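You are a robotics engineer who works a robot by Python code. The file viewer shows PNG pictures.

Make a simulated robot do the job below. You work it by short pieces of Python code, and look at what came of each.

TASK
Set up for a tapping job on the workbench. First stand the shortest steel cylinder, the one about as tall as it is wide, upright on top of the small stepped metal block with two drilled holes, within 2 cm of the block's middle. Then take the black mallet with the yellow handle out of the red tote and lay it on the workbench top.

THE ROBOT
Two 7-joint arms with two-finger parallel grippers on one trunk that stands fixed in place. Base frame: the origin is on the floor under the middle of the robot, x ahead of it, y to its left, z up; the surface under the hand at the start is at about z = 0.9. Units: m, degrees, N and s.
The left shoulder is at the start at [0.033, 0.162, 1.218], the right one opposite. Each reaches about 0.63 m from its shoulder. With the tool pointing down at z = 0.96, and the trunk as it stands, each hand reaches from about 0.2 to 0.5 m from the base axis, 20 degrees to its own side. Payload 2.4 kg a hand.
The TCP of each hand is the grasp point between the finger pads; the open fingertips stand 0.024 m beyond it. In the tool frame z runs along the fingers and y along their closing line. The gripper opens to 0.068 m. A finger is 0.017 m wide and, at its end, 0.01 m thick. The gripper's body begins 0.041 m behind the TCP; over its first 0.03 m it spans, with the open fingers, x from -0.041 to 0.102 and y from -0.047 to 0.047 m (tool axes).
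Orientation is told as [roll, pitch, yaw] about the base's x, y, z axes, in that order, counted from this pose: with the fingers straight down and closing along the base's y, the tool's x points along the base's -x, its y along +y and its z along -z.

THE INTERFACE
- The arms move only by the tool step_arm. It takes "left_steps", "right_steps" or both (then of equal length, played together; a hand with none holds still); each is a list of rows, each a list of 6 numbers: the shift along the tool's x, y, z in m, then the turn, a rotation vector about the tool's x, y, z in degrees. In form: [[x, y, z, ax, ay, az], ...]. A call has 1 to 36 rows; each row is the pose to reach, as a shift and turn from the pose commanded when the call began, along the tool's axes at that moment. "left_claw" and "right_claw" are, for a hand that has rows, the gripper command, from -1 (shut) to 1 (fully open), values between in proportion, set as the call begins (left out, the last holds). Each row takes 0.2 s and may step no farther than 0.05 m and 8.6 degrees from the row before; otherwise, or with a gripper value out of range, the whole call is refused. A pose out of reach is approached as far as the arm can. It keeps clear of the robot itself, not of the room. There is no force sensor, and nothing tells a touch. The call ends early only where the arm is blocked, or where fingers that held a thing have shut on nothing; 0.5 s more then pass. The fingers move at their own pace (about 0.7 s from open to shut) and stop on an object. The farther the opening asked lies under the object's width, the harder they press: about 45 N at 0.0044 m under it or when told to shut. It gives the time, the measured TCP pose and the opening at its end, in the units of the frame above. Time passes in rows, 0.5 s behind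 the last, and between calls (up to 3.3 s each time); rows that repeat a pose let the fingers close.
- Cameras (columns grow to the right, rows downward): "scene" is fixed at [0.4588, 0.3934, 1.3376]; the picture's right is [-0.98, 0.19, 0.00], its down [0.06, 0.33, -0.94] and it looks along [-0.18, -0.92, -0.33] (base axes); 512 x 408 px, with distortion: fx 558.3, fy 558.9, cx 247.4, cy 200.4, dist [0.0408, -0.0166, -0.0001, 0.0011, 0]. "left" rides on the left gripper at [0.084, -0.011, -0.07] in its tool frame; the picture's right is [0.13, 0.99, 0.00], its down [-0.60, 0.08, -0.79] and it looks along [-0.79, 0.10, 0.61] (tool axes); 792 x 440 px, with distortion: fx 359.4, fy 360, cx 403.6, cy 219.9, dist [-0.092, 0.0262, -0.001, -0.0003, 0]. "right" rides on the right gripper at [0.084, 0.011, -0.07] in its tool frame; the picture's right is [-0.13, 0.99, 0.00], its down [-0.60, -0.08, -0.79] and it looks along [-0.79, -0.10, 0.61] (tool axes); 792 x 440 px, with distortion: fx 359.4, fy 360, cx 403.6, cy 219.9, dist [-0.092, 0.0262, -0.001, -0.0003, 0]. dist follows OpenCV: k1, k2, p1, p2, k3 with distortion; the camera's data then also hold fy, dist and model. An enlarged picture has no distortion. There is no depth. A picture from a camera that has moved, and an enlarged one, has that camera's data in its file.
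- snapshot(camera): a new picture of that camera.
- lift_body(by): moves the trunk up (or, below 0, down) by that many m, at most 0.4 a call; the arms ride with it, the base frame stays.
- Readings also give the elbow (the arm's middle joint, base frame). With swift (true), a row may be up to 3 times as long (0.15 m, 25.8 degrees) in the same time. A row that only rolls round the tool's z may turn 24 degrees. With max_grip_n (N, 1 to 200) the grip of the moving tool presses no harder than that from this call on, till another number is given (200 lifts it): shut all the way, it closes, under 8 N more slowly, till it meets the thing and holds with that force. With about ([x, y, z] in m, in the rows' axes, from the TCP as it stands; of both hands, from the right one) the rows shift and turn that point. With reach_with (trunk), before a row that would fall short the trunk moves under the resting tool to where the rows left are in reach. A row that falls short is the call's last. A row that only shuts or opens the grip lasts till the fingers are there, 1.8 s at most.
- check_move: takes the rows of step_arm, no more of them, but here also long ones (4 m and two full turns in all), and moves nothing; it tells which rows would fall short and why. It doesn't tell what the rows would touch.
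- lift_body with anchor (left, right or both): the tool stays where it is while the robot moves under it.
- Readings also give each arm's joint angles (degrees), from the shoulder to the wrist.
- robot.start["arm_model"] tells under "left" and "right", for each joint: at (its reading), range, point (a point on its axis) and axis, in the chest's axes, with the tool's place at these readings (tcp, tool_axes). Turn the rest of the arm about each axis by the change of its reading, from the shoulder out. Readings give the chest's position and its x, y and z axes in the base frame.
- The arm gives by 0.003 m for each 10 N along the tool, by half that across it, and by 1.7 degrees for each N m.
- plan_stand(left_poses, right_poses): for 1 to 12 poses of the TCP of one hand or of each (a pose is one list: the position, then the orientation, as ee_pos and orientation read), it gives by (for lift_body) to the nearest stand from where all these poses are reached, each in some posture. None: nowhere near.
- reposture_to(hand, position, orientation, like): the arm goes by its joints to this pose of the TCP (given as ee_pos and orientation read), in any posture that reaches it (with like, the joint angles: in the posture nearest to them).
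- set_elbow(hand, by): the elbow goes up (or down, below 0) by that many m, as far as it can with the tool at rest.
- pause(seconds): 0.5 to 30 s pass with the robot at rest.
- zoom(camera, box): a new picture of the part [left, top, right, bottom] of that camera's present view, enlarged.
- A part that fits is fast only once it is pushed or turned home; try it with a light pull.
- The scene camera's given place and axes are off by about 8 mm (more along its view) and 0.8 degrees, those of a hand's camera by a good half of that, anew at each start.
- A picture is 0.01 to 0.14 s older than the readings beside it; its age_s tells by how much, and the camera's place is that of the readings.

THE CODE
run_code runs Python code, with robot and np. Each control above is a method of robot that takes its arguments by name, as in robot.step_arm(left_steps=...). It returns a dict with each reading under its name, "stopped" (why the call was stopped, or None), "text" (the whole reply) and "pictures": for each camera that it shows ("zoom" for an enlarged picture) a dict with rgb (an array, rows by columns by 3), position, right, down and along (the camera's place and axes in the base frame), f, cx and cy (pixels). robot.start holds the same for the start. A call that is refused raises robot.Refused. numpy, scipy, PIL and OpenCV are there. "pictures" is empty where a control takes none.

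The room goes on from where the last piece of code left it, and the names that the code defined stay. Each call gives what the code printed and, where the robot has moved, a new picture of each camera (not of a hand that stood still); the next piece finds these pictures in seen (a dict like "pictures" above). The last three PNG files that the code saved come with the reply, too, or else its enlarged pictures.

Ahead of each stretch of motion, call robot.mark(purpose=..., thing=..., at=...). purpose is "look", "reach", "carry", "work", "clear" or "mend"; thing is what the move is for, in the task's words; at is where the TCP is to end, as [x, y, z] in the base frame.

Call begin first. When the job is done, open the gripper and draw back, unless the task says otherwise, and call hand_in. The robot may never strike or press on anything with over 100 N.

Request:
begin()

```text
The code runs in /workdir/runs/start0.
time: 0.0
left_ee_pos: [0.2762, -0.0195, 1.2172]
left_orientation: [0.1, 0.0, -0.1]
left_grip_width: 0.0679
left_joint angles: [105.8, 10.1, -64.2, 98.1, 107.9, -115.1, 94.8]
left_elbow: [0.2639, 0.1811, 1.2815]
right_ee_pos: [0.2489, -0.2891, 1.1363]
right_orientation: [0.0, 0.1, 0.1]
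right_grip_width: 0.0677
right_joint angles: [46.9, 82.2, -17.9, 125.0, 100.8, -114.7, 41.3]
right_elbow: [0.076, -0.3984, 1.2046]
trunk travel left (down, up): [-0.431, 0.418]
chest position: [0.0168, -0.0025, 1.2178]
chest axes: [[0.9985, 0.0001, -0.0548], [0.0, 1.0, 0.0021], [0.0548, -0.0021, 0.9985]]
at 0 s; pictures: scene, right, left
```

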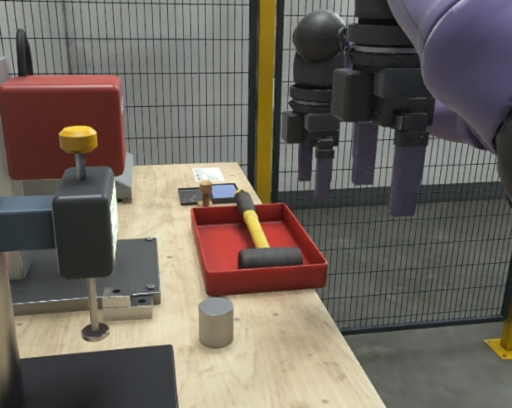

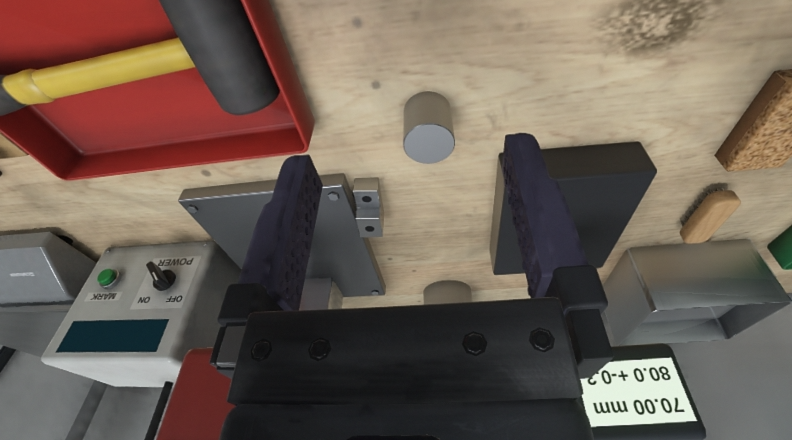

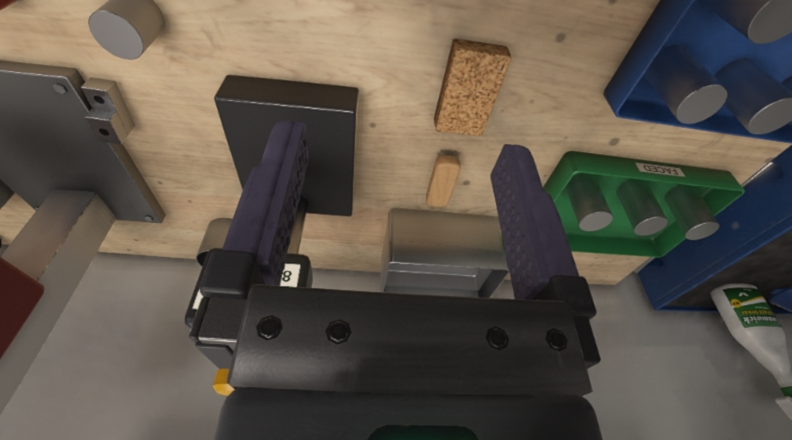

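```python
import json
s=robot.start
print(s.keys())
for k,v in s['pictures'].items():
    print(k,{a:(b if a!='rgb' else b.shape) for a,b in v.items()})
print(s['arm_model'])
print(s['text'])
z=robot.zoom(camera='scene',box=[80,180,340,387])
z2=robot.zoom(camera='right',box=[320,70,500,270])
```

```text
dict_keys(['stopped', 'text', 'time', 'left_ee_pos', 'left_orientation', 'left_grip_width', 'left_joint angles', 'left_elbow', 'right_ee_pos', 'right_orientation', 'right_grip_width', 'right_joint angles', 'right_elbow', 'trunk travel left (down, up)', 'chest position', 'chest axes', 'pictures', 'arm_model'])
scene {'position': array([0.4588, 0.3934, 1.3376]), 'right': array([-0.981 ,  0.1939,  0.    ]), 'down': array([ 0.0648,  0.3278, -0.9425]), 'along': array([-0.1828, -0.9246, -0.3341]), 'f': 558.3, 'cx': 247.4, 'cy': 200.4, 'fy': 558.9, 'dist': array([ 0.0408, -0.0166, -0.0001,  0.0011,  0.    ]), 'model': 'radial', 'age_s': 0.025, 'rgb': (408, 512, 3)}
right {'position': array([ 0.1656, -0.2781,  1.206 ]), 'right': array([ 1.282e-01,  9.917e-01, -5.000e-04]), 'down': array([ 0.6043, -0.0778,  0.7929]), 'along': array([ 0.7864, -0.102 , -0.6093]), 'f': 359.4, 'cx': 403.6, 'cy': 219.9, 'fy': 360.0, 'dist': array([-0.092 ,  0.0262, -0.001 , -0.0003,  0.    ]), 'model': 'radial', 'age_s': 0.029, 'rgb': (440, 792, 3)}
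left {'position': array([ 0.1949, -0.0312,  1.2853]), 'right': array([-0.1312,  0.9913,  0.0021]), 'down': array([0.6033, 0.0782, 0.7937]), 'along': array([ 0.7867,  0.1054, -0.6084]), 'f': 359.4, 'cx': 403.6, 'cy': 219.9, 'fy': 360.0, 'dist': array([-0.092 ,  0.0262, -0.001 , -0.0003,  0.    ]), 'model': 'radial', 'age_s': 0.036, 'rgb': (440, 792, 3)}
{'left': {'at': [105.81, 10.14, -64.16, 98.06, 107.91, -115.14, 94.83], 'range': [[-66.0, 170.0], [-23.0, 147.0], [-147.0, 147.0], [2.0, 144.0], [-164.0, 164.0], [-115.0, 115.0], [-172.0, 172.0]], 'point': [[0.0153, 0.1036, -0.0001], [0.0153, 0.1648, -0.0002], [0.0832, 0.1774, 0.0193], [0.2425, 0.1838, 0.0769], [0.26, 0.1215, 0.1155], [0.2448, -0.0138, 0.1788], [0.248, -0.0139, 0.1239]], 'axis': [[-0.0001, -1.0, 0.0021], [-0.2762, 0.002, 0.9611], [-0.9461, -0.1765, -0.2715], [0.3223, -0.4308, -0.8429], [0.1011, 0.901, -0.4219], [-0.9947, 0.0843, -0.0585], [-0.0585, 0.0024, 0.9983]], 'slides': [False, False, False, False, False, False, False], 'tcp': [0.2545, -0.0142, 0.0131], 'tool_axes': [[-0.9983, 0.0, -0.0585], [0.0001, 1.0, -0.0024], [0.0585, -0.0024, -0.9983]]}, 'right': {'at': [46.93, 82.25, -17.87, 124.98, 100.83, -114.72, 41.33], 'range': [[-66.0, 170.0], [-23.0, 147.0], [-147.0, 147.0], [2.0, 144.0], [-164.0, 164.0], [-115.0, 115.0], [-172.0, 172.0]], 'point': [[0.0153, -0.0986, 0.0004], [0.0153, -0.1597, 0.0005], [0.0224, -0.2308, -0.006], [0.0617, -0.3957, -0.0081], [0.1233, -0.3737, 0.0294], [0.2218, -0.2832, 0.0975], [0.225, -0.2835, 0.0426]], 'axis': [[-0.0001, -1.0, 0.0021], [-0.6801, -0.0014, -0.7331], [0.0987, -0.9911, -0.0897], [-0.4827, -0.1265, 0.8666], [0.6564, 0.6029, 0.4536], [0.6602, -0.75, 0.0414], [0.0571, -0.0049, -0.9984]], 'slides': [False, False, False, False, False, False, False], 'tcp': [0.2313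, -0.284, -0.0682], 'tool_axes': [[-0.9984, -0.0014, -0.0571], [-0.0011, 1.0, -0.0049], [0.0571, -0.0049, -0.9984]]}}
time: 0.0
left_ee_pos: [0.2762, -0.0195, 1.2172]
left_orientation: [0.1, 0.0, -0.1]
left_grip_width: 0.0679
left_joint angles: [105.8, 10.1, -64.2, 98.1, 107.9, -115.1, 94.8]
left_elbow: [0.2639, 0.1811, 1.2815]
right_ee_pos: [0.2489, -0.2891, 1.1363]
right_orientation: [0.0, 0.1, 0.1]
right_grip_width: 0.0677
right_joint angles: [46.9, 82.2, -17.9, 125.0, 100.8, -114.7, 41.3]
right_elbow: [0.076, -0.3984, 1.2046]
trunk travel left (down, up): [-0.431, 0.418]
chest position: [0.0168, -0.0025, 1.2178]
chest axes: [[0.9985, 0.0001, -0.0548], [0.0, 1.0, 0.0021], [0.0548, -0.0021, 0.9985]]
at 0 s; pictures: 002_zoom.png, 003_zoom.png
```

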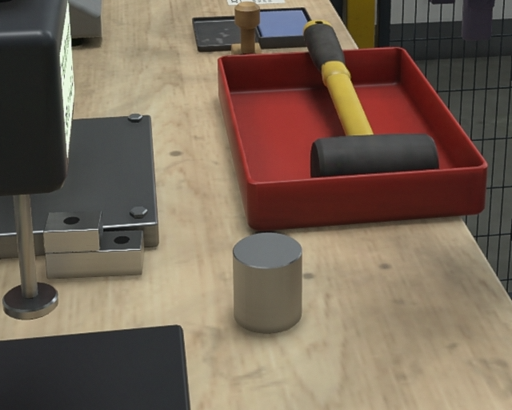

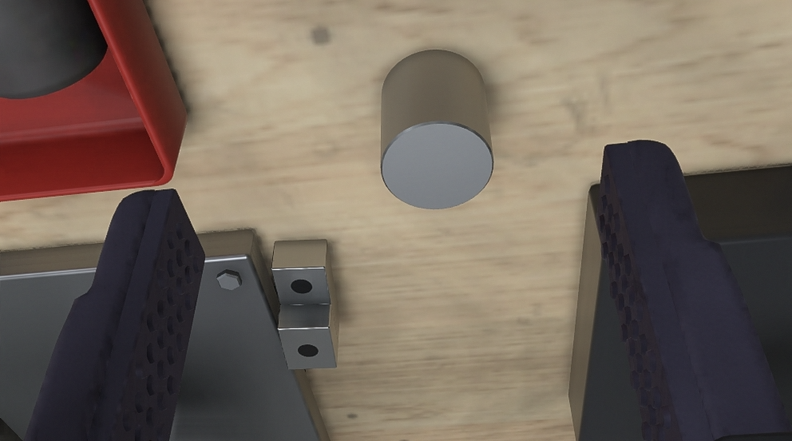

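```python
import cv2
from PIL import Image
def ray(p,u,v):
    K=np.array([[p['f'],0,p['cx']],[0,p.get('fy',p['f']),p['cy']],[0,0,1.]])
    d=p.get('dist',None)
    if d is None: d=np.zeros(5)
    xy=cv2.undistortPointsIter(np.array([[[u,v]]],float),K,np.array(d,float),None,None,(3,100,1e-10))[0,0] if hasattr(cv2,'undistortPointsIter') else cv2.undistortPoints(np.array([[[u,v]]],float),K,np.array(d,float))[0,0]
    r=xy[0]*np.array(p['right'])+xy[1]*np.array(p['down'])+np.array(p['along'])
    return np.array(p['position']),r/np.linalg.norm(r)
def onz(p,u,v,z):
    o,r=ray(p,u,v); return o+r*(z-o[2])/r[2]
def tri(*obs):
    A=np.zeros((3,3));b=np.zeros(3);R=[]
    for p,u,v in obs:
        o,r=ray(p,u,v);M=np.eye(3)-np.outer(r,r);A+=M;b+=M@o;R.append((o,M))
    x=np.linalg.solve(A,b)
    return x,[float(np.linalg.norm(M@(x-o))) for o,M in R]
def proj(p,X):
    X=np.atleast_2d(X)-np.array(p['position'])
    c=np.stack([X@np.array(p['right']),X@np.array(p['down']),X@np.array(p['along'])],1)
    K=np.array([[p['f'],0,p['cx']],[0,p.get('fy',p['f']),p['cy']],[0,0,1.]])
    d=p.get('dist',None)
    if d is None: d=np.zeros(5)
    return cv2.projectPoints(c,np.zeros(3),np.zeros(3),K,np.array(d,float))[0][:,0]
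np.set_printoptions(precision=4,suppress=True)
S0=s['pictures']
zs=robot.zoom(camera='scene',box=[85,265,171,333])['pictures']['zoom']
zr=robot.zoom(camera='right',box=[305,170,437,244])['pictures']['zoom']
zl=robot.zoom(camera='left',box=[40,70,178,147])['pictures']['zoom']
for p in (zs,zr,zl): print({a:(b if a!='rgb' else b.shape) for a,b in p.items()})
```

```text
{'position': array([0.4588, 0.3934, 1.3376]), 'right': array([-0.981 ,  0.1939,  0.    ]), 'down': array([ 0.0648,  0.3278, -0.9425]), 'along': array([-0.1828, -0.9246, -0.3341]), 'f': 3335.9, 'cx': 967.7, 'cy': -382.0, 'age_s': 0.025, 'rgb': (410, 512, 3)}
{'position': array([ 0.1656, -0.2781,  1.206 ]), 'right': array([ 0.1282,  0.9917, -0.0005]), 'down': array([ 0.6043, -0.0778,  0.7929]), 'along': array([ 0.7864, -0.102 , -0.6093]), 'f': 2126.3, 'cx': 590.9, 'cy': 297.1, 'age_s': 0.029, 'rgb': (441, 792, 3)}
{'position': array([ 0.1949, -0.0312,  1.2853]), 'right': array([-0.1312,  0.9913,  0.0021]), 'down': array([0.6033, 0.0782, 0.7937]), 'along': array([ 0.7867,  0.1054, -0.6084]), 'f': 1787.6, 'cx': 1956.2, 'cy': 809.1, 'age_s': 0.036, 'rgb': (441, 792, 3)}
at 0 s; pictures: 004_zoom.png, 005_zoom.png, 006_zoom.png
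```

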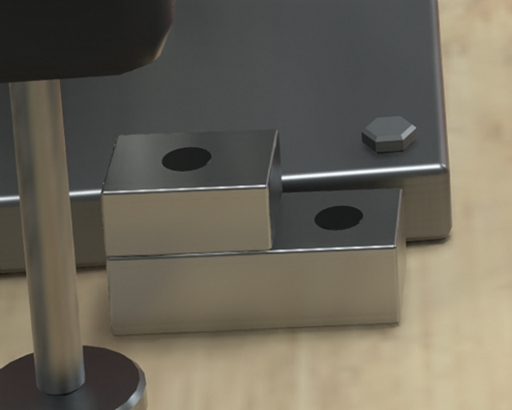

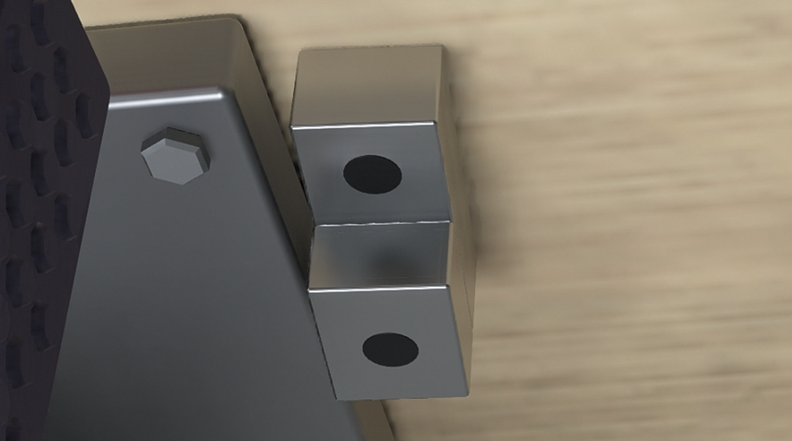

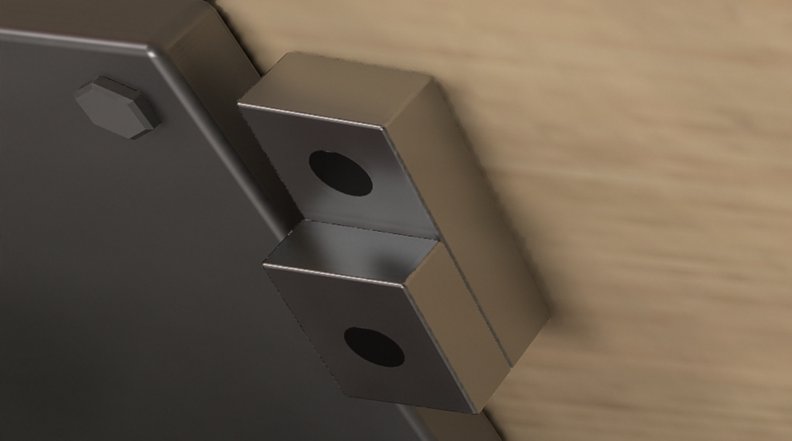

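```python
P={'u_n-':((308,290),(263,264),(277,130)),
'u_n+':((447,286),(404,284),(267,186)),
'u_f+':((467,396),(476,413),(103,192)),
'u_f-':((335,400),(345,396),(118,135)),
'hu':((390,349),(374,347),(186,159)),
'hl':((372,174),(341,173),(338,217)),
'l_n-':((291,126),(238,103),(402,189)),
'l_n+':((436,122),(384,127),(397,247)),
'b_n+':((443,45),(432,75),(398,323)),
'bolt':((174,160),(112,111),(389,128))}
for k,(r,l,sc) in P.items():
    a,e=tri((zr,*r),(zl,*l),(zs,*sc)); b,e2=tri((zr,*r),(zl,*l)); c,e3=tri((zr,*r),(zs,*sc))
    print(k,a,np.array(e),'| RL',b,round(e2[0],4),'| RS',c,round(e3[0],4))
cs=robot.zoom(camera='scene',box=[173,288,259,356])['pictures']['zoom']
cr=robot.zoom(camera='right',box=[350,84,508,172])['pictures']['zoom']
cl=robot.zoom(camera='left',box=[60,0,198,77])['pictures']['zoom']
```

```text
u_n- [ 0.4872 -0.375   0.9421] [0.0061 0.001  0.0068] | RL [ 0.4877 -0.3757  0.9459] 0.0028 | RS [ 0.4874 -0.3746  0.9419] 0.0065
u_n+ [ 0.4898 -0.3474  0.9416] [0.0064 0.0008 0.0068] | RL [ 0.4901 -0.3481  0.9453] 0.003 | RS [ 0.49   -0.3469  0.9414] 0.0066
u_f+ [ 0.528  -0.3504  0.942 ] [0.006  0.0009 0.0061] | RL [ 0.5274 -0.3507  0.946 ] 0.0029 | RS [ 0.5283 -0.3498  0.942 ] 0.006
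u_f- [ 0.5256 -0.3784  0.9424] [0.0058 0.0008 0.0061] | RL [ 0.5254 -0.3788  0.9462] 0.0027 | RS [ 0.5258 -0.378   0.9423] 0.0059
hu [ 0.5089 -0.3631  0.9424] [0.0059 0.001  0.0064] | RL [ 0.5086 -0.3634  0.9464] 0.0027 | RS [ 0.5091 -0.3625  0.9422] 0.0061
hl [ 0.4739 -0.3604  0.9243] [0.0064 0.0012 0.0072] | RL [ 0.4741 -0.361   0.9286] 0.0029 | RS [ 0.4741 -0.3598  0.9239] 0.0068
l_n- [ 0.4581 -0.3729  0.924 ] [0.0066 0.0013 0.0076] | RL [ 0.4589 -0.3737  0.9281] 0.0028 | RS [ 0.4582 -0.3723  0.9235] 0.0071
l_n+ [ 0.4605 -0.3448  0.9236] [0.0069 0.0013 0.0078] | RL [ 0.4613 -0.3458  0.9279] 0.003 | RS [ 0.4607 -0.3442  0.9232] 0.0073
b_n+ [ 0.4613 -0.345   0.9021] [0.0068 0.0018 0.0076] | RL [ 0.4607 -0.3452  0.9079] 0.0031 | RS [ 0.4618 -0.344   0.9017] 0.0072
bolt [ 0.4599 -0.3962  0.929 ] [0.0062 0.0013 0.0073] | RL [ 0.4605 -0.3968  0.933 ] 0.0026 | RS [ 0.46   -0.3956  0.9286] 0.0067
at 0 s; pictures: 007_zoom.png, 008_zoom.png, 009_zoom.png
```

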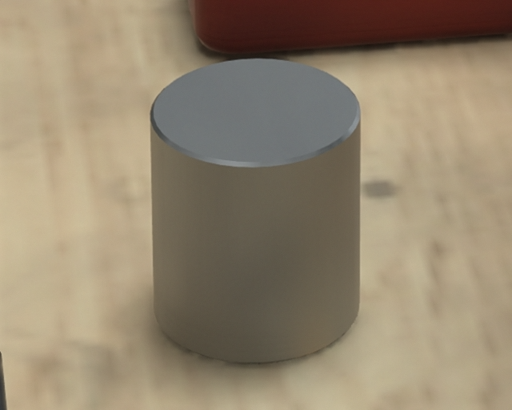

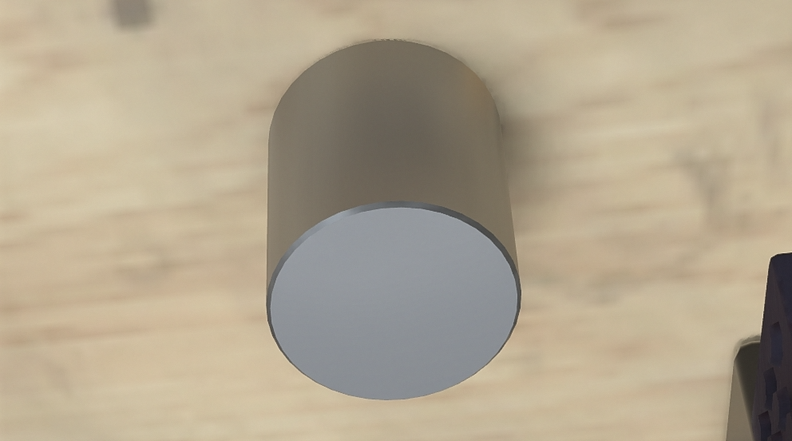

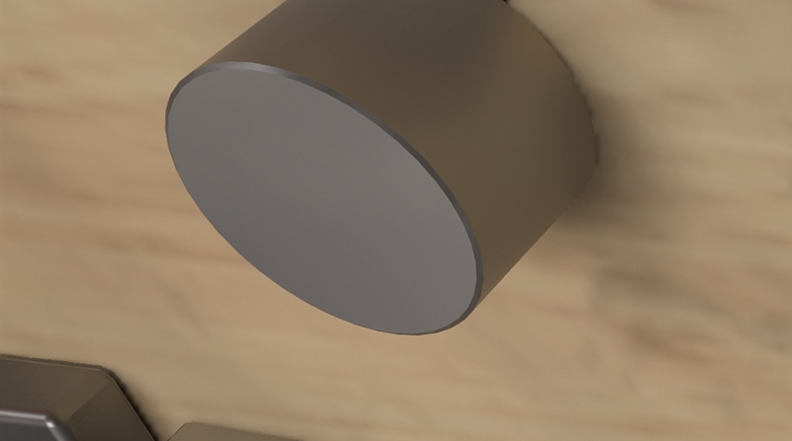

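```python
C=((394,302),(323,200),(256,111))
r,l,sc=C
print(tri((cr,*r),(cl,*l),(cs,*sc)),tri((cr,*r),(cl,*l)),tri((cr,*r),(cs,*sc)))
for z in (0.945,0.95,0.955):
    a=onz(cr,266,302,z);b=onz(cr,521,298,z);print(z,a,b,np.linalg.norm(a-b))
ms=robot.zoom(camera='scene',box=[175,170,335,297])['pictures']['zoom']
mr=robot.zoom(camera='right',box=[0,0,340,190])['pictures']['zoom']
ml=robot.zoom(camera='left',box=[520,0,792,270])['pictures']['zoom']
```

```text
(array([ 0.3757, -0.2803,  0.9508]), [0.0071574452742346984, 0.002147459943801365, 0.008929086267254823]) (array([ 0.3775, -0.2819,  0.955 ]), [0.00276651109605672, 0.002766511096056557]) (array([ 0.3758, -0.2793,  0.95  ]), [0.00800795788477378, 0.008007957884773688])
0.945 [ 0.3864 -0.3073  0.945 ] [ 0.3916 -0.2588  0.945 ] 0.048717703306671314
0.95 [ 0.3822 -0.3067  0.95  ] [ 0.3873 -0.2592  0.95  ] 0.04778441397129447
0.955 [ 0.3779 -0.3062  0.955 ] [ 0.383  -0.2596  0.955 ] 0.04685112463591763
at 0 s; pictures: 010_zoom.png, 011_zoom.png, 012_zoom.png
```

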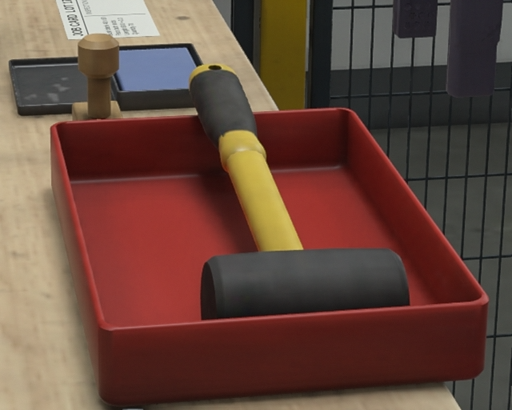

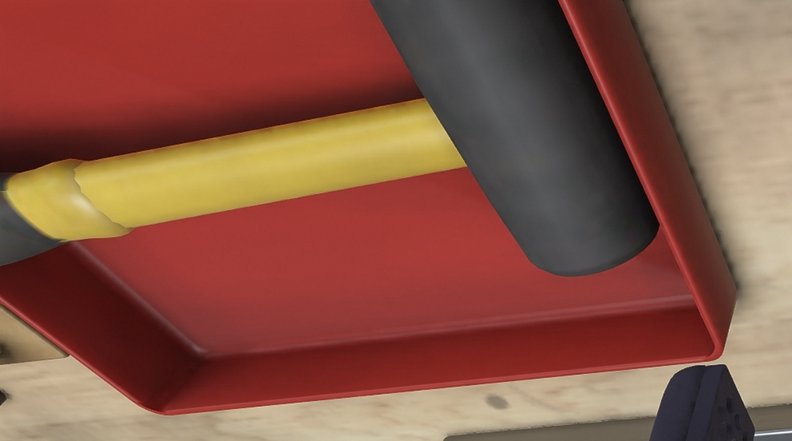

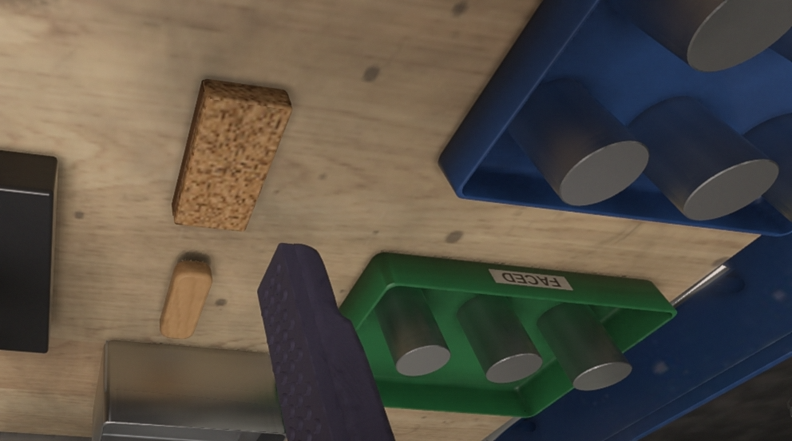

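```python
R0,L0,SC=S0['right'],S0['left'],S0['scene']
def up(p,name,k=2):
    im=Image.fromarray(p['rgb']); im.resize((im.width*k,im.height*k),Image.LANCZOS).save(name)
up(R0,'r0.png');up(L0,'l0.png');up(SC,'s0.png',3)
print('tote rim far +y', tri((mr,716,357),(ms,103,330)))
print('tote rim far -y', tri((mr,158,413),(ms,53,124)))
for n,uv in dict(nearP=(487,300),nearM=(350,109),farP=(103,330),farM=(53,124)).items(): print(n,onz(ms,*uv,0.935))
print('collar',tri((mr,85,198),(ms,243,155)))
```

```text
tote rim far +y (array([ 0.3732, -0.3957,  0.9443]), [0.009018915547218545, 0.0090189155472184])
tote rim far -y (array([ 0.3675, -0.6584,  0.9551]), [0.006407037371252234, 0.006407037371252137])
nearP [ 0.1702 -0.3934  0.935 ]
nearM [ 0.1655 -0.6859  0.935 ]
farP [ 0.3671 -0.3981  0.935 ]
farM [ 0.3616 -0.6955  0.935 ]
collar (array([ 0.2654, -0.5782,  0.9586]), [0.008806068687463513, 0.008806068687463208])
at 0 s; pictures: r0.png, l0.png, s0.png
```

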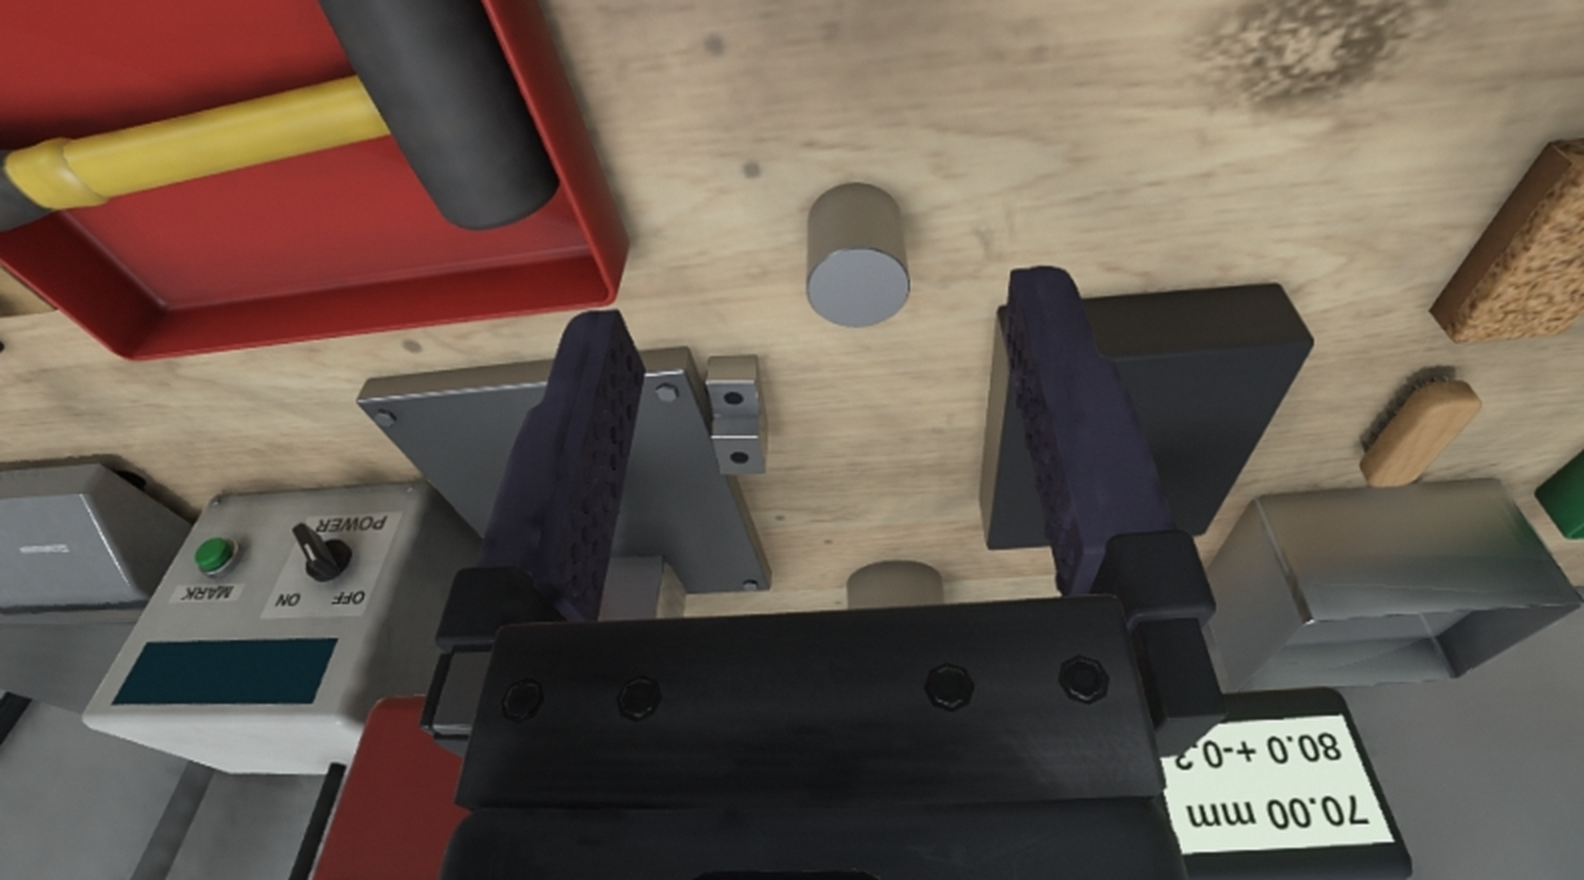

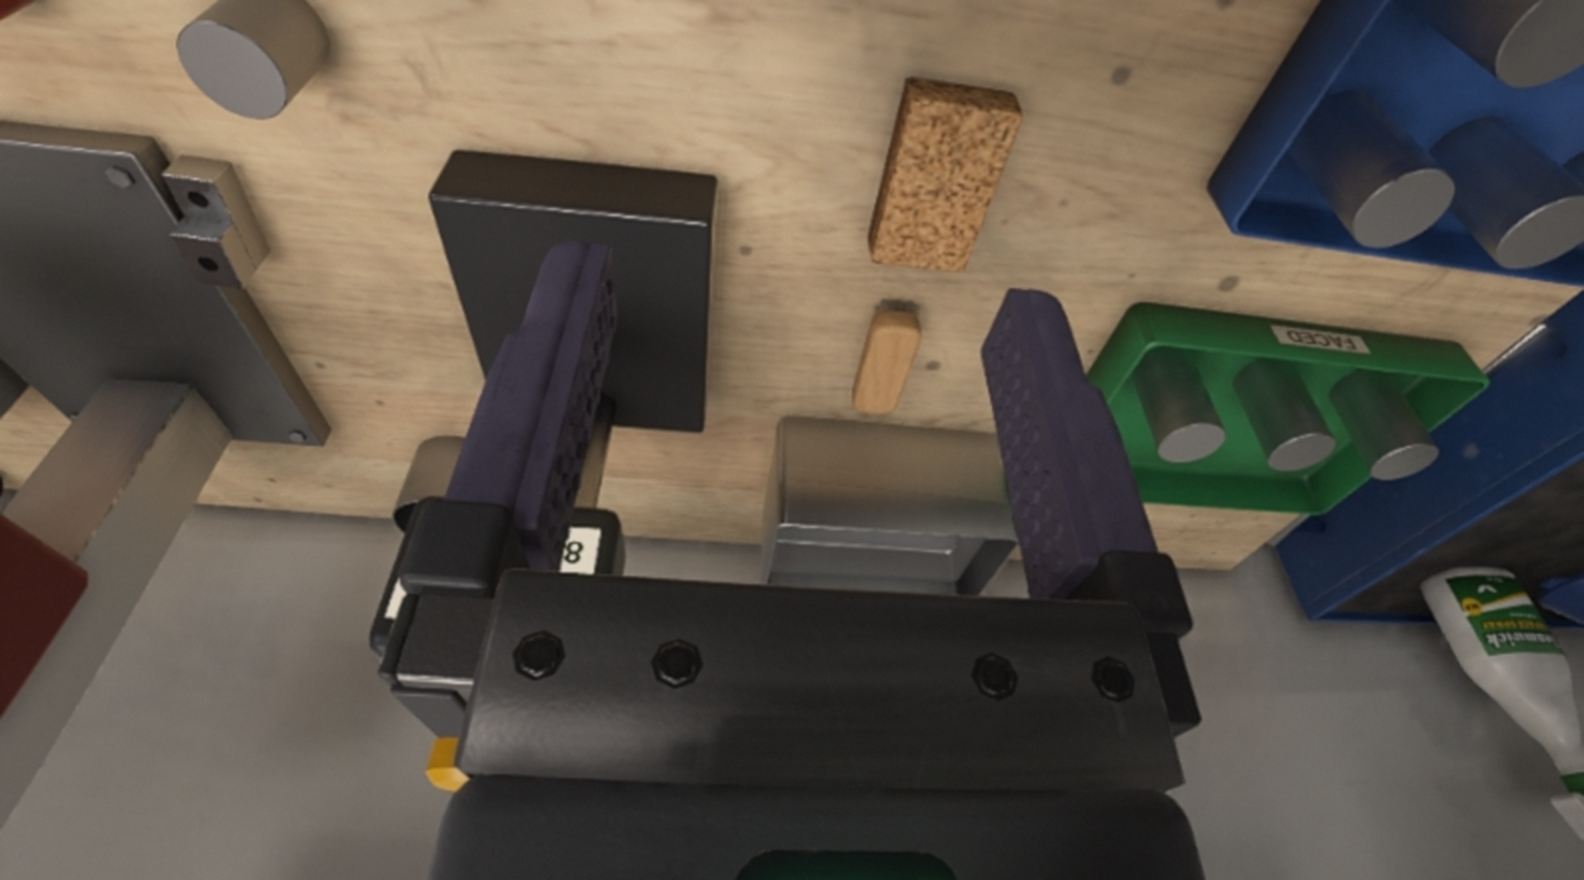

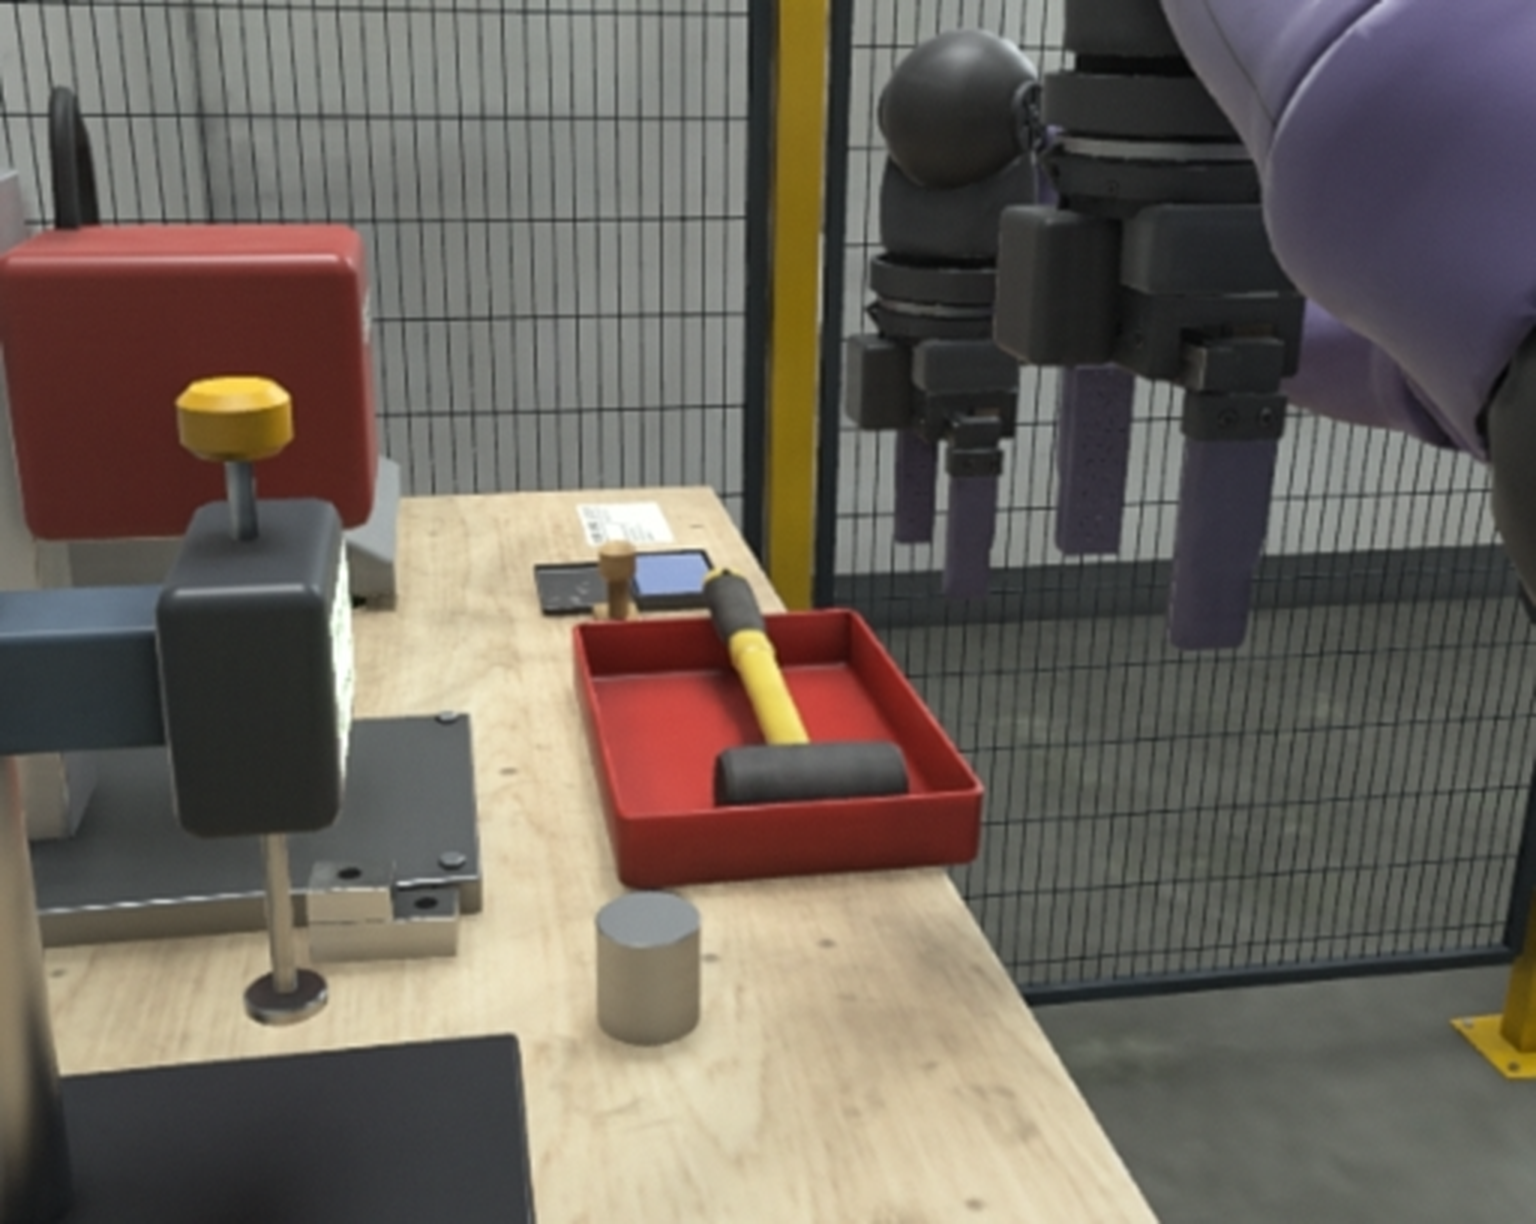

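```python
from scipy.spatial.transform import Rotation as Rot
from scipy.optimize import least_squares
B0=np.diag([-1.,1,-1])
def Rof(o): return Rot.from_euler('xyz',o,degrees=True).as_matrix()@B0
def oof(R): return Rot.from_matrix(R@B0.T).as_euler('xyz',degrees=True)
fz=robot.zoom(camera='scene',box=[270,125,370,205])['pictures']['zoom']
fz2=robot.zoom(camera='scene',box=[325,115,455,219])['pictures']['zoom']
for pit in (0,-15,-20,-25,-30):
    poses=[[0.377,-0.281,0.935,0,pit,-20],[0.503,-0.363,0.975,0,pit,-23],[0.503,-0.363,1.02,0,pit,-23]]
    r=robot.plan_stand(right_poses=poses); print(pit,Rof([0,pit,0])[:,2],r['text'])
```

```text
0 [ 0.  0. -1.] by: None
-15 [ 0.2588  0.     -0.9659] by: None
-20 [ 0.342   0.     -0.9397] by: None
-25 [ 0.4226  0.     -0.9063] by: -0.1
-30 [ 0.5    0.    -0.866] by: -0.1
at 0 s; pictures: scene, 013_zoom.png, 014_zoom.png
```

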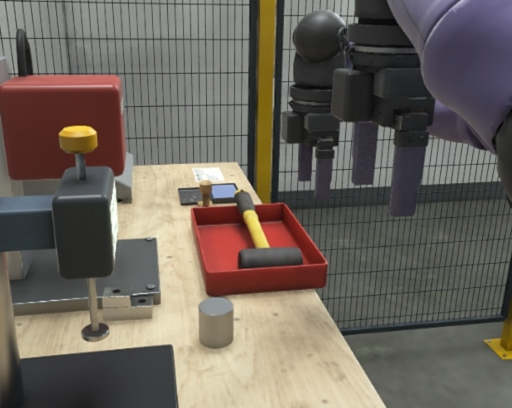

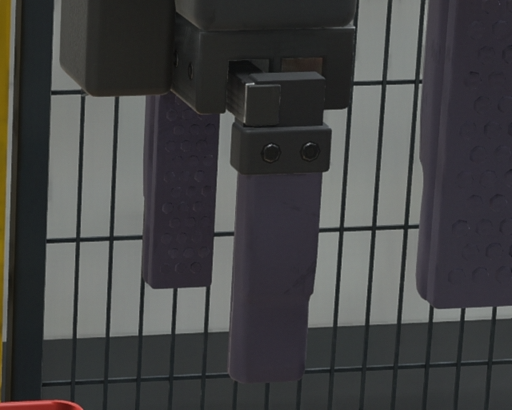

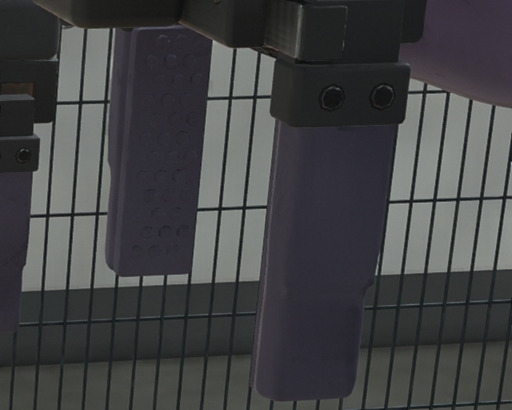

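```python
def tagged(p,cam,st=None):
    q=dict(p); q['cam']=cam; return q
for p in (zs,cs,ms,fz,fz2,SC): p['cam']='scene'
for p in (zr,cr,mr,R0): p['cam']='right'
for p in (zl,cl,ml,L0): p['cam']='left'
Z2=z2['pictures']['zoom'];Z2['cam']='right'
CAL={c:np.zeros(6) for c in ('scene','right','left')}
def cal(p,C=None):
    C=C or CAL; d=C[p['cam']]
    A=np.stack([p['right'],p['down'],p['along']],1)
    u,_,vt=np.linalg.svd(A);A=u@vt
    q=dict(p); q['position']=np.array(p['position'])+A@d[:3]
    A2=A@Rot.from_rotvec(d[3:]).as_matrix()
    q['right'],q['down'],q['along']=A2.T
    return q
tracks={}
for k,(r,l,sc) in P.items(): tracks[k]=[(zr,*r),(zl,*l),(zs,*sc)]
tracks['cyl']=[(cr,394,302),(cl,323,200),(cs,256,111)]
h=lambda p,u,v,k:(p,(u+.5)/k-.5,(v+.5)/k-.5)
tracks['kA']=[h(R0,752,169,2),(cs,378,188)]
tracks['kB']=[h(R0,714,44,2),h(SC,826,943,3)]
tracks['kC']=[h(R0,412,346,2),h(SC,508,771,3)]
tracks['kD']=[h(R0,780,518,2),h(L0,320,338,2),h(SC,57,973,3)]
tracks['kE']=[h(R0,828,541,2),h(L0,379,403,2)]
tracks['bolt2']=[h(R0,383,418,2),h(SC,447,715,3)]
tracks['bolt3']=[h(R0,750,585,2),h(L0,296,437,2)]
tracks['g1']=[h(L0,432,196,2),h(SC,516,1037,3)]
tracks['g2']=[h(R0,1311,342,2),h(L0,712,224,2)]
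tracks['tfp']=[(mr,716,357),(ms,103,330)]
tracks['tfm']=[(mr,158,413),(ms,53,124)]
tracks['box']=[h(R0,1309,622,2),h(L0,780,524,2)]
Tr=lambda v:np.array(s['right_ee_pos'])+Rof(s['right_orientation'])@np.array(v)
Tl=lambda v:np.array(s['left_ee_pos'])+Rof(s['left_orientation'])@np.array(v)
known=[(fz,266,381,Tr([0,.044,.024])),(fz,181,287,Tr([0,-.034,.024])),(fz2,305,399,Tl([0,.044,.024])),(fz2,155,274,Tl([0,-.034,.024]))]
for p,u,v,X in known: print(proj(p,X),u,v)
for v in ([.0085,-.034,.024],[-.0085,-.034,.024],[.0085,.034,.024],[-.0085,.034,.024]): print(v,proj(Z2,Tr(v)),proj(L0,Tl(v))*2)
table=['kA','kB','kC','kD','kE','b_n+']
def solve():
    global CAL,PTS,ZT
    names=list(tracks)
    loc=lambda p,u,v:(lambda r:np.stack([p['right'],p['down'],p['along']])@r)(ray(p,u,v)[1])
    T={n:[(p,loc(p,u,v)) for p,u,v in tracks[n]] for n in names}
    Kn=[(p,loc(p,u,v),X) for p,u,v,X in known]
    x0=np.r_[np.zeros(18),0.9,np.concatenate([tri(*tracks[n])[0] for n in names])]
    def res(x):
        C={c:x[6*i:6*i+6] for i,c in enumerate(('scene','right','left'))};out=[];cache={}
        for c,k in (('scene',1),('right',.55),('left',.55)):
            out+=list(C[c][:3]/(0.005*k))+list(C[c][3:]/np.radians(0.5*k))
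        def e(p,l,X):
            if id(p) not in cache: cache[id(p)]=cal(p,C)
            q=cache[id(p)];d=np.stack([q['right'],q['down'],q['along']])@(X-q['position']);n=np.linalg.norm(d)
            return d/n-l/np.linalg.norm(l),n
        for i,n in enumerate(names):
            X=x[19+3*i:22+3*i]
            for p,l in T[n]:
                ee,dn=e(p,l,X); out+=list(ee/np.hypot(0.0012,0.0004/dn))
            if n in table: out.append((X[2]-x[18])/0.0005)
        for p,l,X in Kn:
            ee,dn=e(p,l,X); out+=list(ee*dn/0.001)
        return np.array(out)
    o=least_squares(res,x0,x_scale=0.01)
    x=o.x;CAL={c:x[6*i:6*i+6] for i,c in enumerate(('scene','right','left'))};ZT=x[18]
    PTS={n:x[19+3*i:22+3*i] for i,n in enumerate(names)}
    cov=np.linalg.inv(o.jac.T@o.jac);sd=np.sqrt(np.diag(cov))
    print('cost',2*o.cost,'table',ZT,sd[18])
    for c in CAL: print(c,CAL[c][:3],np.degrees(CAL[c][3:]))
    for i,n in enumerate(names): print(n,PTS[n],sd[19+3*i:22+3*i],np.array(tri(*[(cal(p),u,v) for p,u,v in tracks[n]])[1]))
solve()
```

```text
[[219.02   342.8582]] 266 381
[[131.7156 252.6036]] 181 287
[[256.8654 353.2447]] 305 399
[[108.1813 237.3132]] 155 274
[0.0085, -0.034, 0.024] [[155.2068 165.799 ]] [[603.978  241.1844]]
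[-0.0085, -0.034, 0.024] [[190.6793 241.9485]] [[612.0374 320.6088]]
[0.0085, 0.034, 0.024] [[604.0612 118.7464]] [[1021.2323  286.0297]]
[-0.0085, 0.034, 0.024] [[594.1466 204.0791]] [[988.1856 356.7499]]
cost 398.29105110716813 table 0.9017089156556282 0.002460669202824955
scene [-0.0023 -0.0052  0.0099] [ 0.2056 -0.7067 -0.9068]
right [ 0.0026 -0.0013 -0.0053] [ 0.1379 -0.3266 -0.104 ]
left [ 0.0047 -0.0018 -0.008 ] [-1.0075  0.167  -0.189 ]
u_n- [ 0.493  -0.3785  0.9423] [0.0019 0.0033 0.0024] [0.0003 0.0009 0.0006]
u_n+ [ 0.495  -0.35    0.9422] [0.0019 0.0031 0.0023] [0.0003 0.0007 0.0006]
u_f+ [ 0.5337 -0.3528  0.9427] [0.0021 0.0032 0.0024] [0.0004 0.0011 0.0008]
u_f- [ 0.532  -0.3818  0.9426] [0.0022 0.0034 0.0024] [0.0005 0.0013 0.0009]
hu [ 0.5146 -0.366   0.9428] [0.002  0.0033 0.0024] [0.0004 0.0011 0.0007]
hl [ 0.479  -0.3633  0.9247] [0.0019 0.0032 0.0024] [0.0003 0.0008 0.0005]
l_n- [ 0.4632 -0.3763  0.9242] [0.0018 0.0033 0.0024] [0.0003 0.0008 0.0006]
l_n+ [ 0.4652 -0.3474  0.9244] [0.0018 0.0031 0.0024] [0.0004 0.0008 0.0008]
b_n+ [ 0.4662 -0.3477  0.902 ] [0.0018 0.0031 0.0025] [0.0002 0.0006 0.0005]
bolt [ 0.4655 -0.4004  0.9287] [0.0018 0.0034 0.0024] [0.0004 0.0008 0.0004]
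cyl [ 0.3783 -0.2814  0.9531] [0.0014 0.0026 0.0021] [0.0002 0.0003 0.0001]
kA [ 0.3429 -0.3273  0.9018] [0.0014 0.0028 0.0025] [0.0001 0.0001]
kB [ 0.2836 -0.3319  0.9018] [0.0013 0.0028 0.0025] [0.0001 0.0001]
kC [ 0.4305 -0.5573  0.9018] [0.0018 0.0046 0.0025] [0.0005 0.0005]
kD [ 0.6445 -0.3633  0.901 ] [0.0029 0.0036 0.0025] [0.0067 0.0129 0.0066]
kE [ 0.6986 -0.331   0.9018] [0.0035 0.0035 0.0025] [0.002 0.002]
bolt2 [ 0.4649 -0.5894  0.9277] [0.0022 0.0052 0.0029] [0.0007 0.0007]
bolt3 [ 0.7221 -0.4023  0.9279] [0.0048 0.0042 0.0032] [0.0023 0.0023]
g1 [ 0.4421 -0.2019  0.9515] [0.0017 0.0025 0.0023] [0.0002 0.0002]
g2 [ 0.4483 -0.0471  0.9447] [0.0025 0.0021 0.0031] [0.0002 0.0002]
tfp [ 0.3782 -0.4013  0.9453] [0.0015 0.0033 0.0024] [0.0011 0.0011]
tfm [ 0.3772 -0.6855  0.9473] [0.002  0.0066 0.0031] [0.0003 0.0003]
box [0.6702 0.0173 1.0104] [0.005  0.0025 0.0029] [0.0003 0.0003]
at 0 s; pictures: none, as the robot has not moved
```

```python
tracks['kD']=[h(R0,780,518,2),h(L0,320,338,2)]
known+= [(Z2,188,226,Tr([0,-.034,.024])),(Z2,601,180,Tr([0,.034,.024])),(*h(L0,613,287,2),Tl([0,-.034,.024])),(*h(L0,996,321,2),Tl([0,.034,.024]))]
solve()
sc,rr,ll=cal(SC),cal(R0),cal(L0)
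print('head',tri(h(ll,88,575,2),h(sc,30,538,3)),tri(h(ll,88,575,2),h(sc,372,525,3)))
print('col',tri(h(ll,190,385,2),h(rr,665,558,2),h(sc,75,837,3)))
for y in (-.40,-.42,-.44,-.46):
    o=[]
    for uv in ((372,525),(355,255),(30,538)):
        a,r=ray(*h(sc,*uv,3)); o.append(a+r*(y-a[1])/r[1])
    print(y,o)
for z in (1.08,1.1,1.12): print(z,onz(*h(rr,378,700,2),z),onz(*h(ll,88,575,2),z),onz(*h(ll,0,515,2),z))
print('gauge',tri(h(rr,1340,690,2),h(ll,620,512,2)),tri(h(rr,1340,690,2),h(sc,340,830,3)))
print('bench edge',[onz(*h(sc,*uv,3),ZT) for uv in ((1158,1223),(947,872),(712,487))])
```

```text
cost 278.54728900240474 table 0.8996962460956429 0.0018010860447509075
scene [-0.0041 -0.006   0.0054] [ 0.1259 -0.5726 -0.9499]
right [-0.0005 -0.0008 -0.0029] [ 0.5863 -0.3682 -0.1465]
left [ 0.0007 -0.0007 -0.0032] [-0.4386  0.0407 -0.0647]
u_n- [ 0.4933 -0.3823  0.9383] [0.0018 0.0018 0.0018] [0.0005 0.0004 0.0001]
u_n+ [ 0.4954 -0.3537  0.9382] [0.0018 0.0017 0.0018] [0.0003 0.0002 0.0002]
u_f+ [ 0.5343 -0.3567  0.9383] [0.002  0.0018 0.0018] [0.0007 0.0004 0.0002]
u_f- [ 0.5324 -0.3858  0.9383] [0.002  0.0019 0.0019] [0.0008 0.0006 0.0002]
hu [ 0.515  -0.3699  0.9386] [0.0019 0.0018 0.0018] [0.0008 0.0006 0.0002]
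hl [ 0.4791 -0.3671  0.9208] [0.0017 0.0017 0.0019] [0.0005 0.0004 0.0001]
l_n- [ 0.4633 -0.38    0.9204] [0.0017 0.0018 0.0019] [0.0003 0.0004 0.0001]
l_n+ [ 0.4654 -0.3511  0.9206] [0.0017 0.0016 0.0018] [0.0002 0.0004 0.0004]
b_n+ [ 0.4654 -0.3508  0.8996] [0.0017 0.0017 0.0018] [0.0003 0.0004 0.0001]
bolt [ 0.4656 -0.4042  0.925 ] [0.0017 0.0019 0.0019] [0.0006 0.0004 0.0002]
cyl [ 0.3784 -0.2848  0.9501] [0.0012 0.0011 0.0015] [0.0002 0.0001 0.0002]
kA [ 0.3423 -0.3305  0.8996] [0.0012 0.0013 0.0018] [0.0004 0.0004]
kB [ 0.283  -0.3352  0.8997] [0.0011 0.0013 0.0018] [0.0006 0.0006]
kC [ 0.4295 -0.56    0.8996] [0.0017 0.0029 0.0019] [0.0008 0.0008]
kD [ 0.633  -0.3637  0.9   ] [0.0028 0.0021 0.0019] [0.0086 0.0086]
kE [ 0.6929 -0.3334  0.8996] [0.0032 0.0022 0.0019] [0.0018 0.0018]
bolt2 [ 0.4649 -0.5931  0.9242] [0.0021 0.0036 0.0024] [0.0011 0.0011]
bolt3 [ 0.7187 -0.405   0.9237] [0.0046 0.0029 0.0029] [0.002 0.002]
g1 [ 0.4429 -0.2061  0.9473] [0.0016 0.0014 0.0019] [0.0003 0.0003]
g2 [ 0.4476 -0.0513  0.9424] [0.002  0.0011 0.0022] [0.0002 0.0002]
tfp [ 0.378  -0.4048  0.9425] [0.0014 0.0017 0.0018] [0.0011 0.0011]
tfm [ 0.3766 -0.6882  0.9451] [0.0019 0.0051 0.0027] [0.0005 0.0005]
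box [0.6669 0.0118 1.0069] [0.0044 0.0017 0.0025] [0.0003 0.0003]
head (array([ 0.6606, -0.4517,  1.0917]), [0.001232457839007937, 0.0012324578390078811]) (array([ 0.4926, -0.2993,  1.1495]), [0.011054920352754292, 0.011054920352754514])
col (array([ 0.6609, -0.465 ,  0.9237]), [0.0018629452646580467, 0.0012955287550464151, 0.0007407135097148492])
-0.4 [array([ 0.4954, -0.4   ,  1.1082]), array([ 0.4951, -0.4   ,  1.2351]), array([ 0.6485, -0.4   ,  1.1083])]
-0.42 [array([ 0.4963, -0.42  ,  1.1023]), array([ 0.4959, -0.42  ,  1.2324]), array([ 0.6532, -0.42  ,  1.1023])]
-0.44 [array([ 0.4972, -0.44  ,  1.0964]), array([ 0.4968, -0.44  ,  1.2297]), array([ 0.658 , -0.44  ,  1.0964])]
-0.46 [array([ 0.498 , -0.46  ,  1.0904]), array([ 0.4977, -0.46  ,  1.227 ]), array([ 0.6627, -0.46  ,  1.0904])]
1.08 [ 0.5353 -0.5811  1.08  ] [ 0.6854 -0.4738  1.08  ] [ 0.6031 -0.471   1.08  ]
1.1 [ 0.4767 -0.5334  1.1   ] [ 0.6376 -0.431   1.1   ] [ 0.5633 -0.4284  1.1   ]
1.12 [ 0.4181 -0.4858  1.12  ] [ 0.5899 -0.3881  1.12  ] [ 0.5235 -0.3858  1.12  ]
gauge (array([ 0.5009, -0.082 ,  1.105 ]), [0.0005676305786942441, 0.0005676305786943764]) (array([ 0.497 , -0.0845,  1.1065]), [0.0002053219079607017, 0.00020532190796023682])
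bench edge [array([ 0.2019, -0.1128,  0.8997]), array([ 0.2005, -0.3956,  0.8997]), array([ 0.2005, -1.188 ,  0.8997])]
at 0 s; pictures: none, as the robot has not moved
```

```python
del tracks['kD']; table.remove('kD'); solve()
sc,rr,ll=cal(SC),cal(R0),cal(L0)
for pit in (-25,-28,-30,-33,-36,-40):
  for yaw in (-23,):
    poses=[[0.378,-0.284,0.935,0,pit,-20],[0.511,-0.369,0.972,0,pit,yaw],[0.511,-0.369,0.995,0,pit,yaw]]
    r=robot.plan_stand(right_poses=poses); print(pit,yaw,r['text'])
for yaw in (-90,90):
    for poses in ([[0.27,-0.51,0.94,0,0,yaw],[0.27,-0.51,1.03,0,0,yaw]],[[0.31,-0.13,0.925,0,0,yaw],[0.31,-0.13,1.03,0,0,yaw]]):
        print(yaw,poses[0],robot.plan_stand(right_poses=poses)['text'])
m1,m2=cal(mr),cal(ms)
print('collar',tri((m1,85,198),(m2,243,155)))
print('neck',tri((m1,447,132),(m2,281,252)))
for uv in ((203,288),(408,282)): print(onz(m2,*uv,0.928))
for z in (0.96,0.97,0.98): print(onz(m2,212,70,z))
```

```text
cost 28.111096542570216 table 0.8996531785269977 0.0017982703419972047
scene [-0.0034 -0.0057  0.0042] [ 0.1706 -0.6648 -0.8578]
right [-0.0003 -0.0022 -0.0038] [ 0.2107 -0.3561 -0.2665]
left [ 0.0001  0.0003 -0.0028] [-0.2741  0.1376 -0.1711]
u_n- [ 0.4943 -0.3822  0.939 ] [0.0018 0.0018 0.0018] [0.0001 0.0001 0.0002]
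u_n+ [ 0.4963 -0.3536  0.9388] [0.0018 0.0017 0.0018] [0.0001 0.0004 0.0002]
u_f+ [ 0.5352 -0.3565  0.939 ] [0.002  0.0018 0.0019] [0.0001 0.0003 0.0003]
u_f- [ 0.5335 -0.3856  0.939 ] [0.002  0.0019 0.0019] [0.0002 0.0001 0.0002]
hu [ 0.5161 -0.3697  0.9393] [0.0019 0.0018 0.0018] [0.0002 0.0002 0.0003]
hl [ 0.4801 -0.3671  0.9214] [0.0017 0.0017 0.0019] [0.0001 0.0001 0.0002]
l_n- [ 0.4643 -0.3801  0.9209] [0.0017 0.0018 0.0019] [0.0001 0.0001 0.0001]
l_n+ [ 0.4663 -0.3511  0.9211] [0.0017 0.0016 0.0018] [0.0003 0.0001 0.0003]
b_n+ [ 0.4666 -0.351   0.8997] [0.0017 0.0017 0.0018] [0.0002 0.0003 0.0002]
bolt [ 0.4667 -0.4042  0.9255] [0.0017 0.0019 0.0019] [0.0002 0.     0.0002]
cyl [ 0.379  -0.2848  0.9504] [0.0012 0.0012 0.0015] [0.     0.0002 0.0002]
kA [ 0.3431 -0.3307  0.8996] [0.0012 0.0013 0.0018] [0.0004 0.0004]
kB [ 0.2836 -0.3354  0.8996] [0.0011 0.0013 0.0018] [0.0005 0.0005]
kC [ 0.4314 -0.5613  0.8997] [0.0017 0.003  0.0019] [0.0005 0.0005]
kE [ 0.6952 -0.3333  0.8997] [0.0033 0.0022 0.0019] [0.0004 0.0004]
bolt2 [ 0.4663 -0.5938  0.9253] [0.0021 0.0036 0.0024] [0.0008 0.0008]
bolt3 [ 0.7191 -0.4042  0.9255] [0.0046 0.0029 0.0029] [0.0005 0.0005]
g1 [ 0.4436 -0.2063  0.9472] [0.0016 0.0014 0.0019] [0.0002 0.0002]
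g2 [ 0.4471 -0.0513  0.9433] [0.002  0.0011 0.0022] [0.0002 0.0002]
tfp [ 0.3789 -0.405   0.9428] [0.0014 0.0017 0.0018] [0.0011 0.0011]
tfm [ 0.3779 -0.6893  0.9459] [0.0019 0.0051 0.0027] [0.0002 0.0002]
box [0.664  0.0117 1.0087] [0.0044 0.0017 0.0025] [0.0005 0.0005]
-25 -23 by: None
-28 -23 by: -0.1
-30 -23 by: -0.1
-33 -23 by: -0.1
-36 -23 by: -0.1
-40 -23 by: -0.1
-90 [0.27, -0.51, 0.94, 0, 0, -90] by: -0.1
-90 [0.31, -0.13, 0.925, 0, 0, -90] by: 0.0
90 [0.27, -0.51, 0.94, 0, 0, 90] by: -0.1
90 [0.31, -0.13, 0.925, 0, 0, 90] by: 0.0
collar (array([ 0.2706, -0.6033,  0.9516]), [6.245679128138383e-05, 6.245679128133473e-05])
neck (array([ 0.272 , -0.4651,  0.9456]), [0.0048481068913602075, 0.004848106891360257])
[ 0.3167 -0.4721  0.928 ]
[ 0.2058 -0.4621  0.928 ]
[ 0.2662 -0.7411  0.96  ]
[ 0.2713 -0.7115  0.97  ]
[ 0.2764 -0.682   0.98  ]
at 0 s; pictures: scene
```

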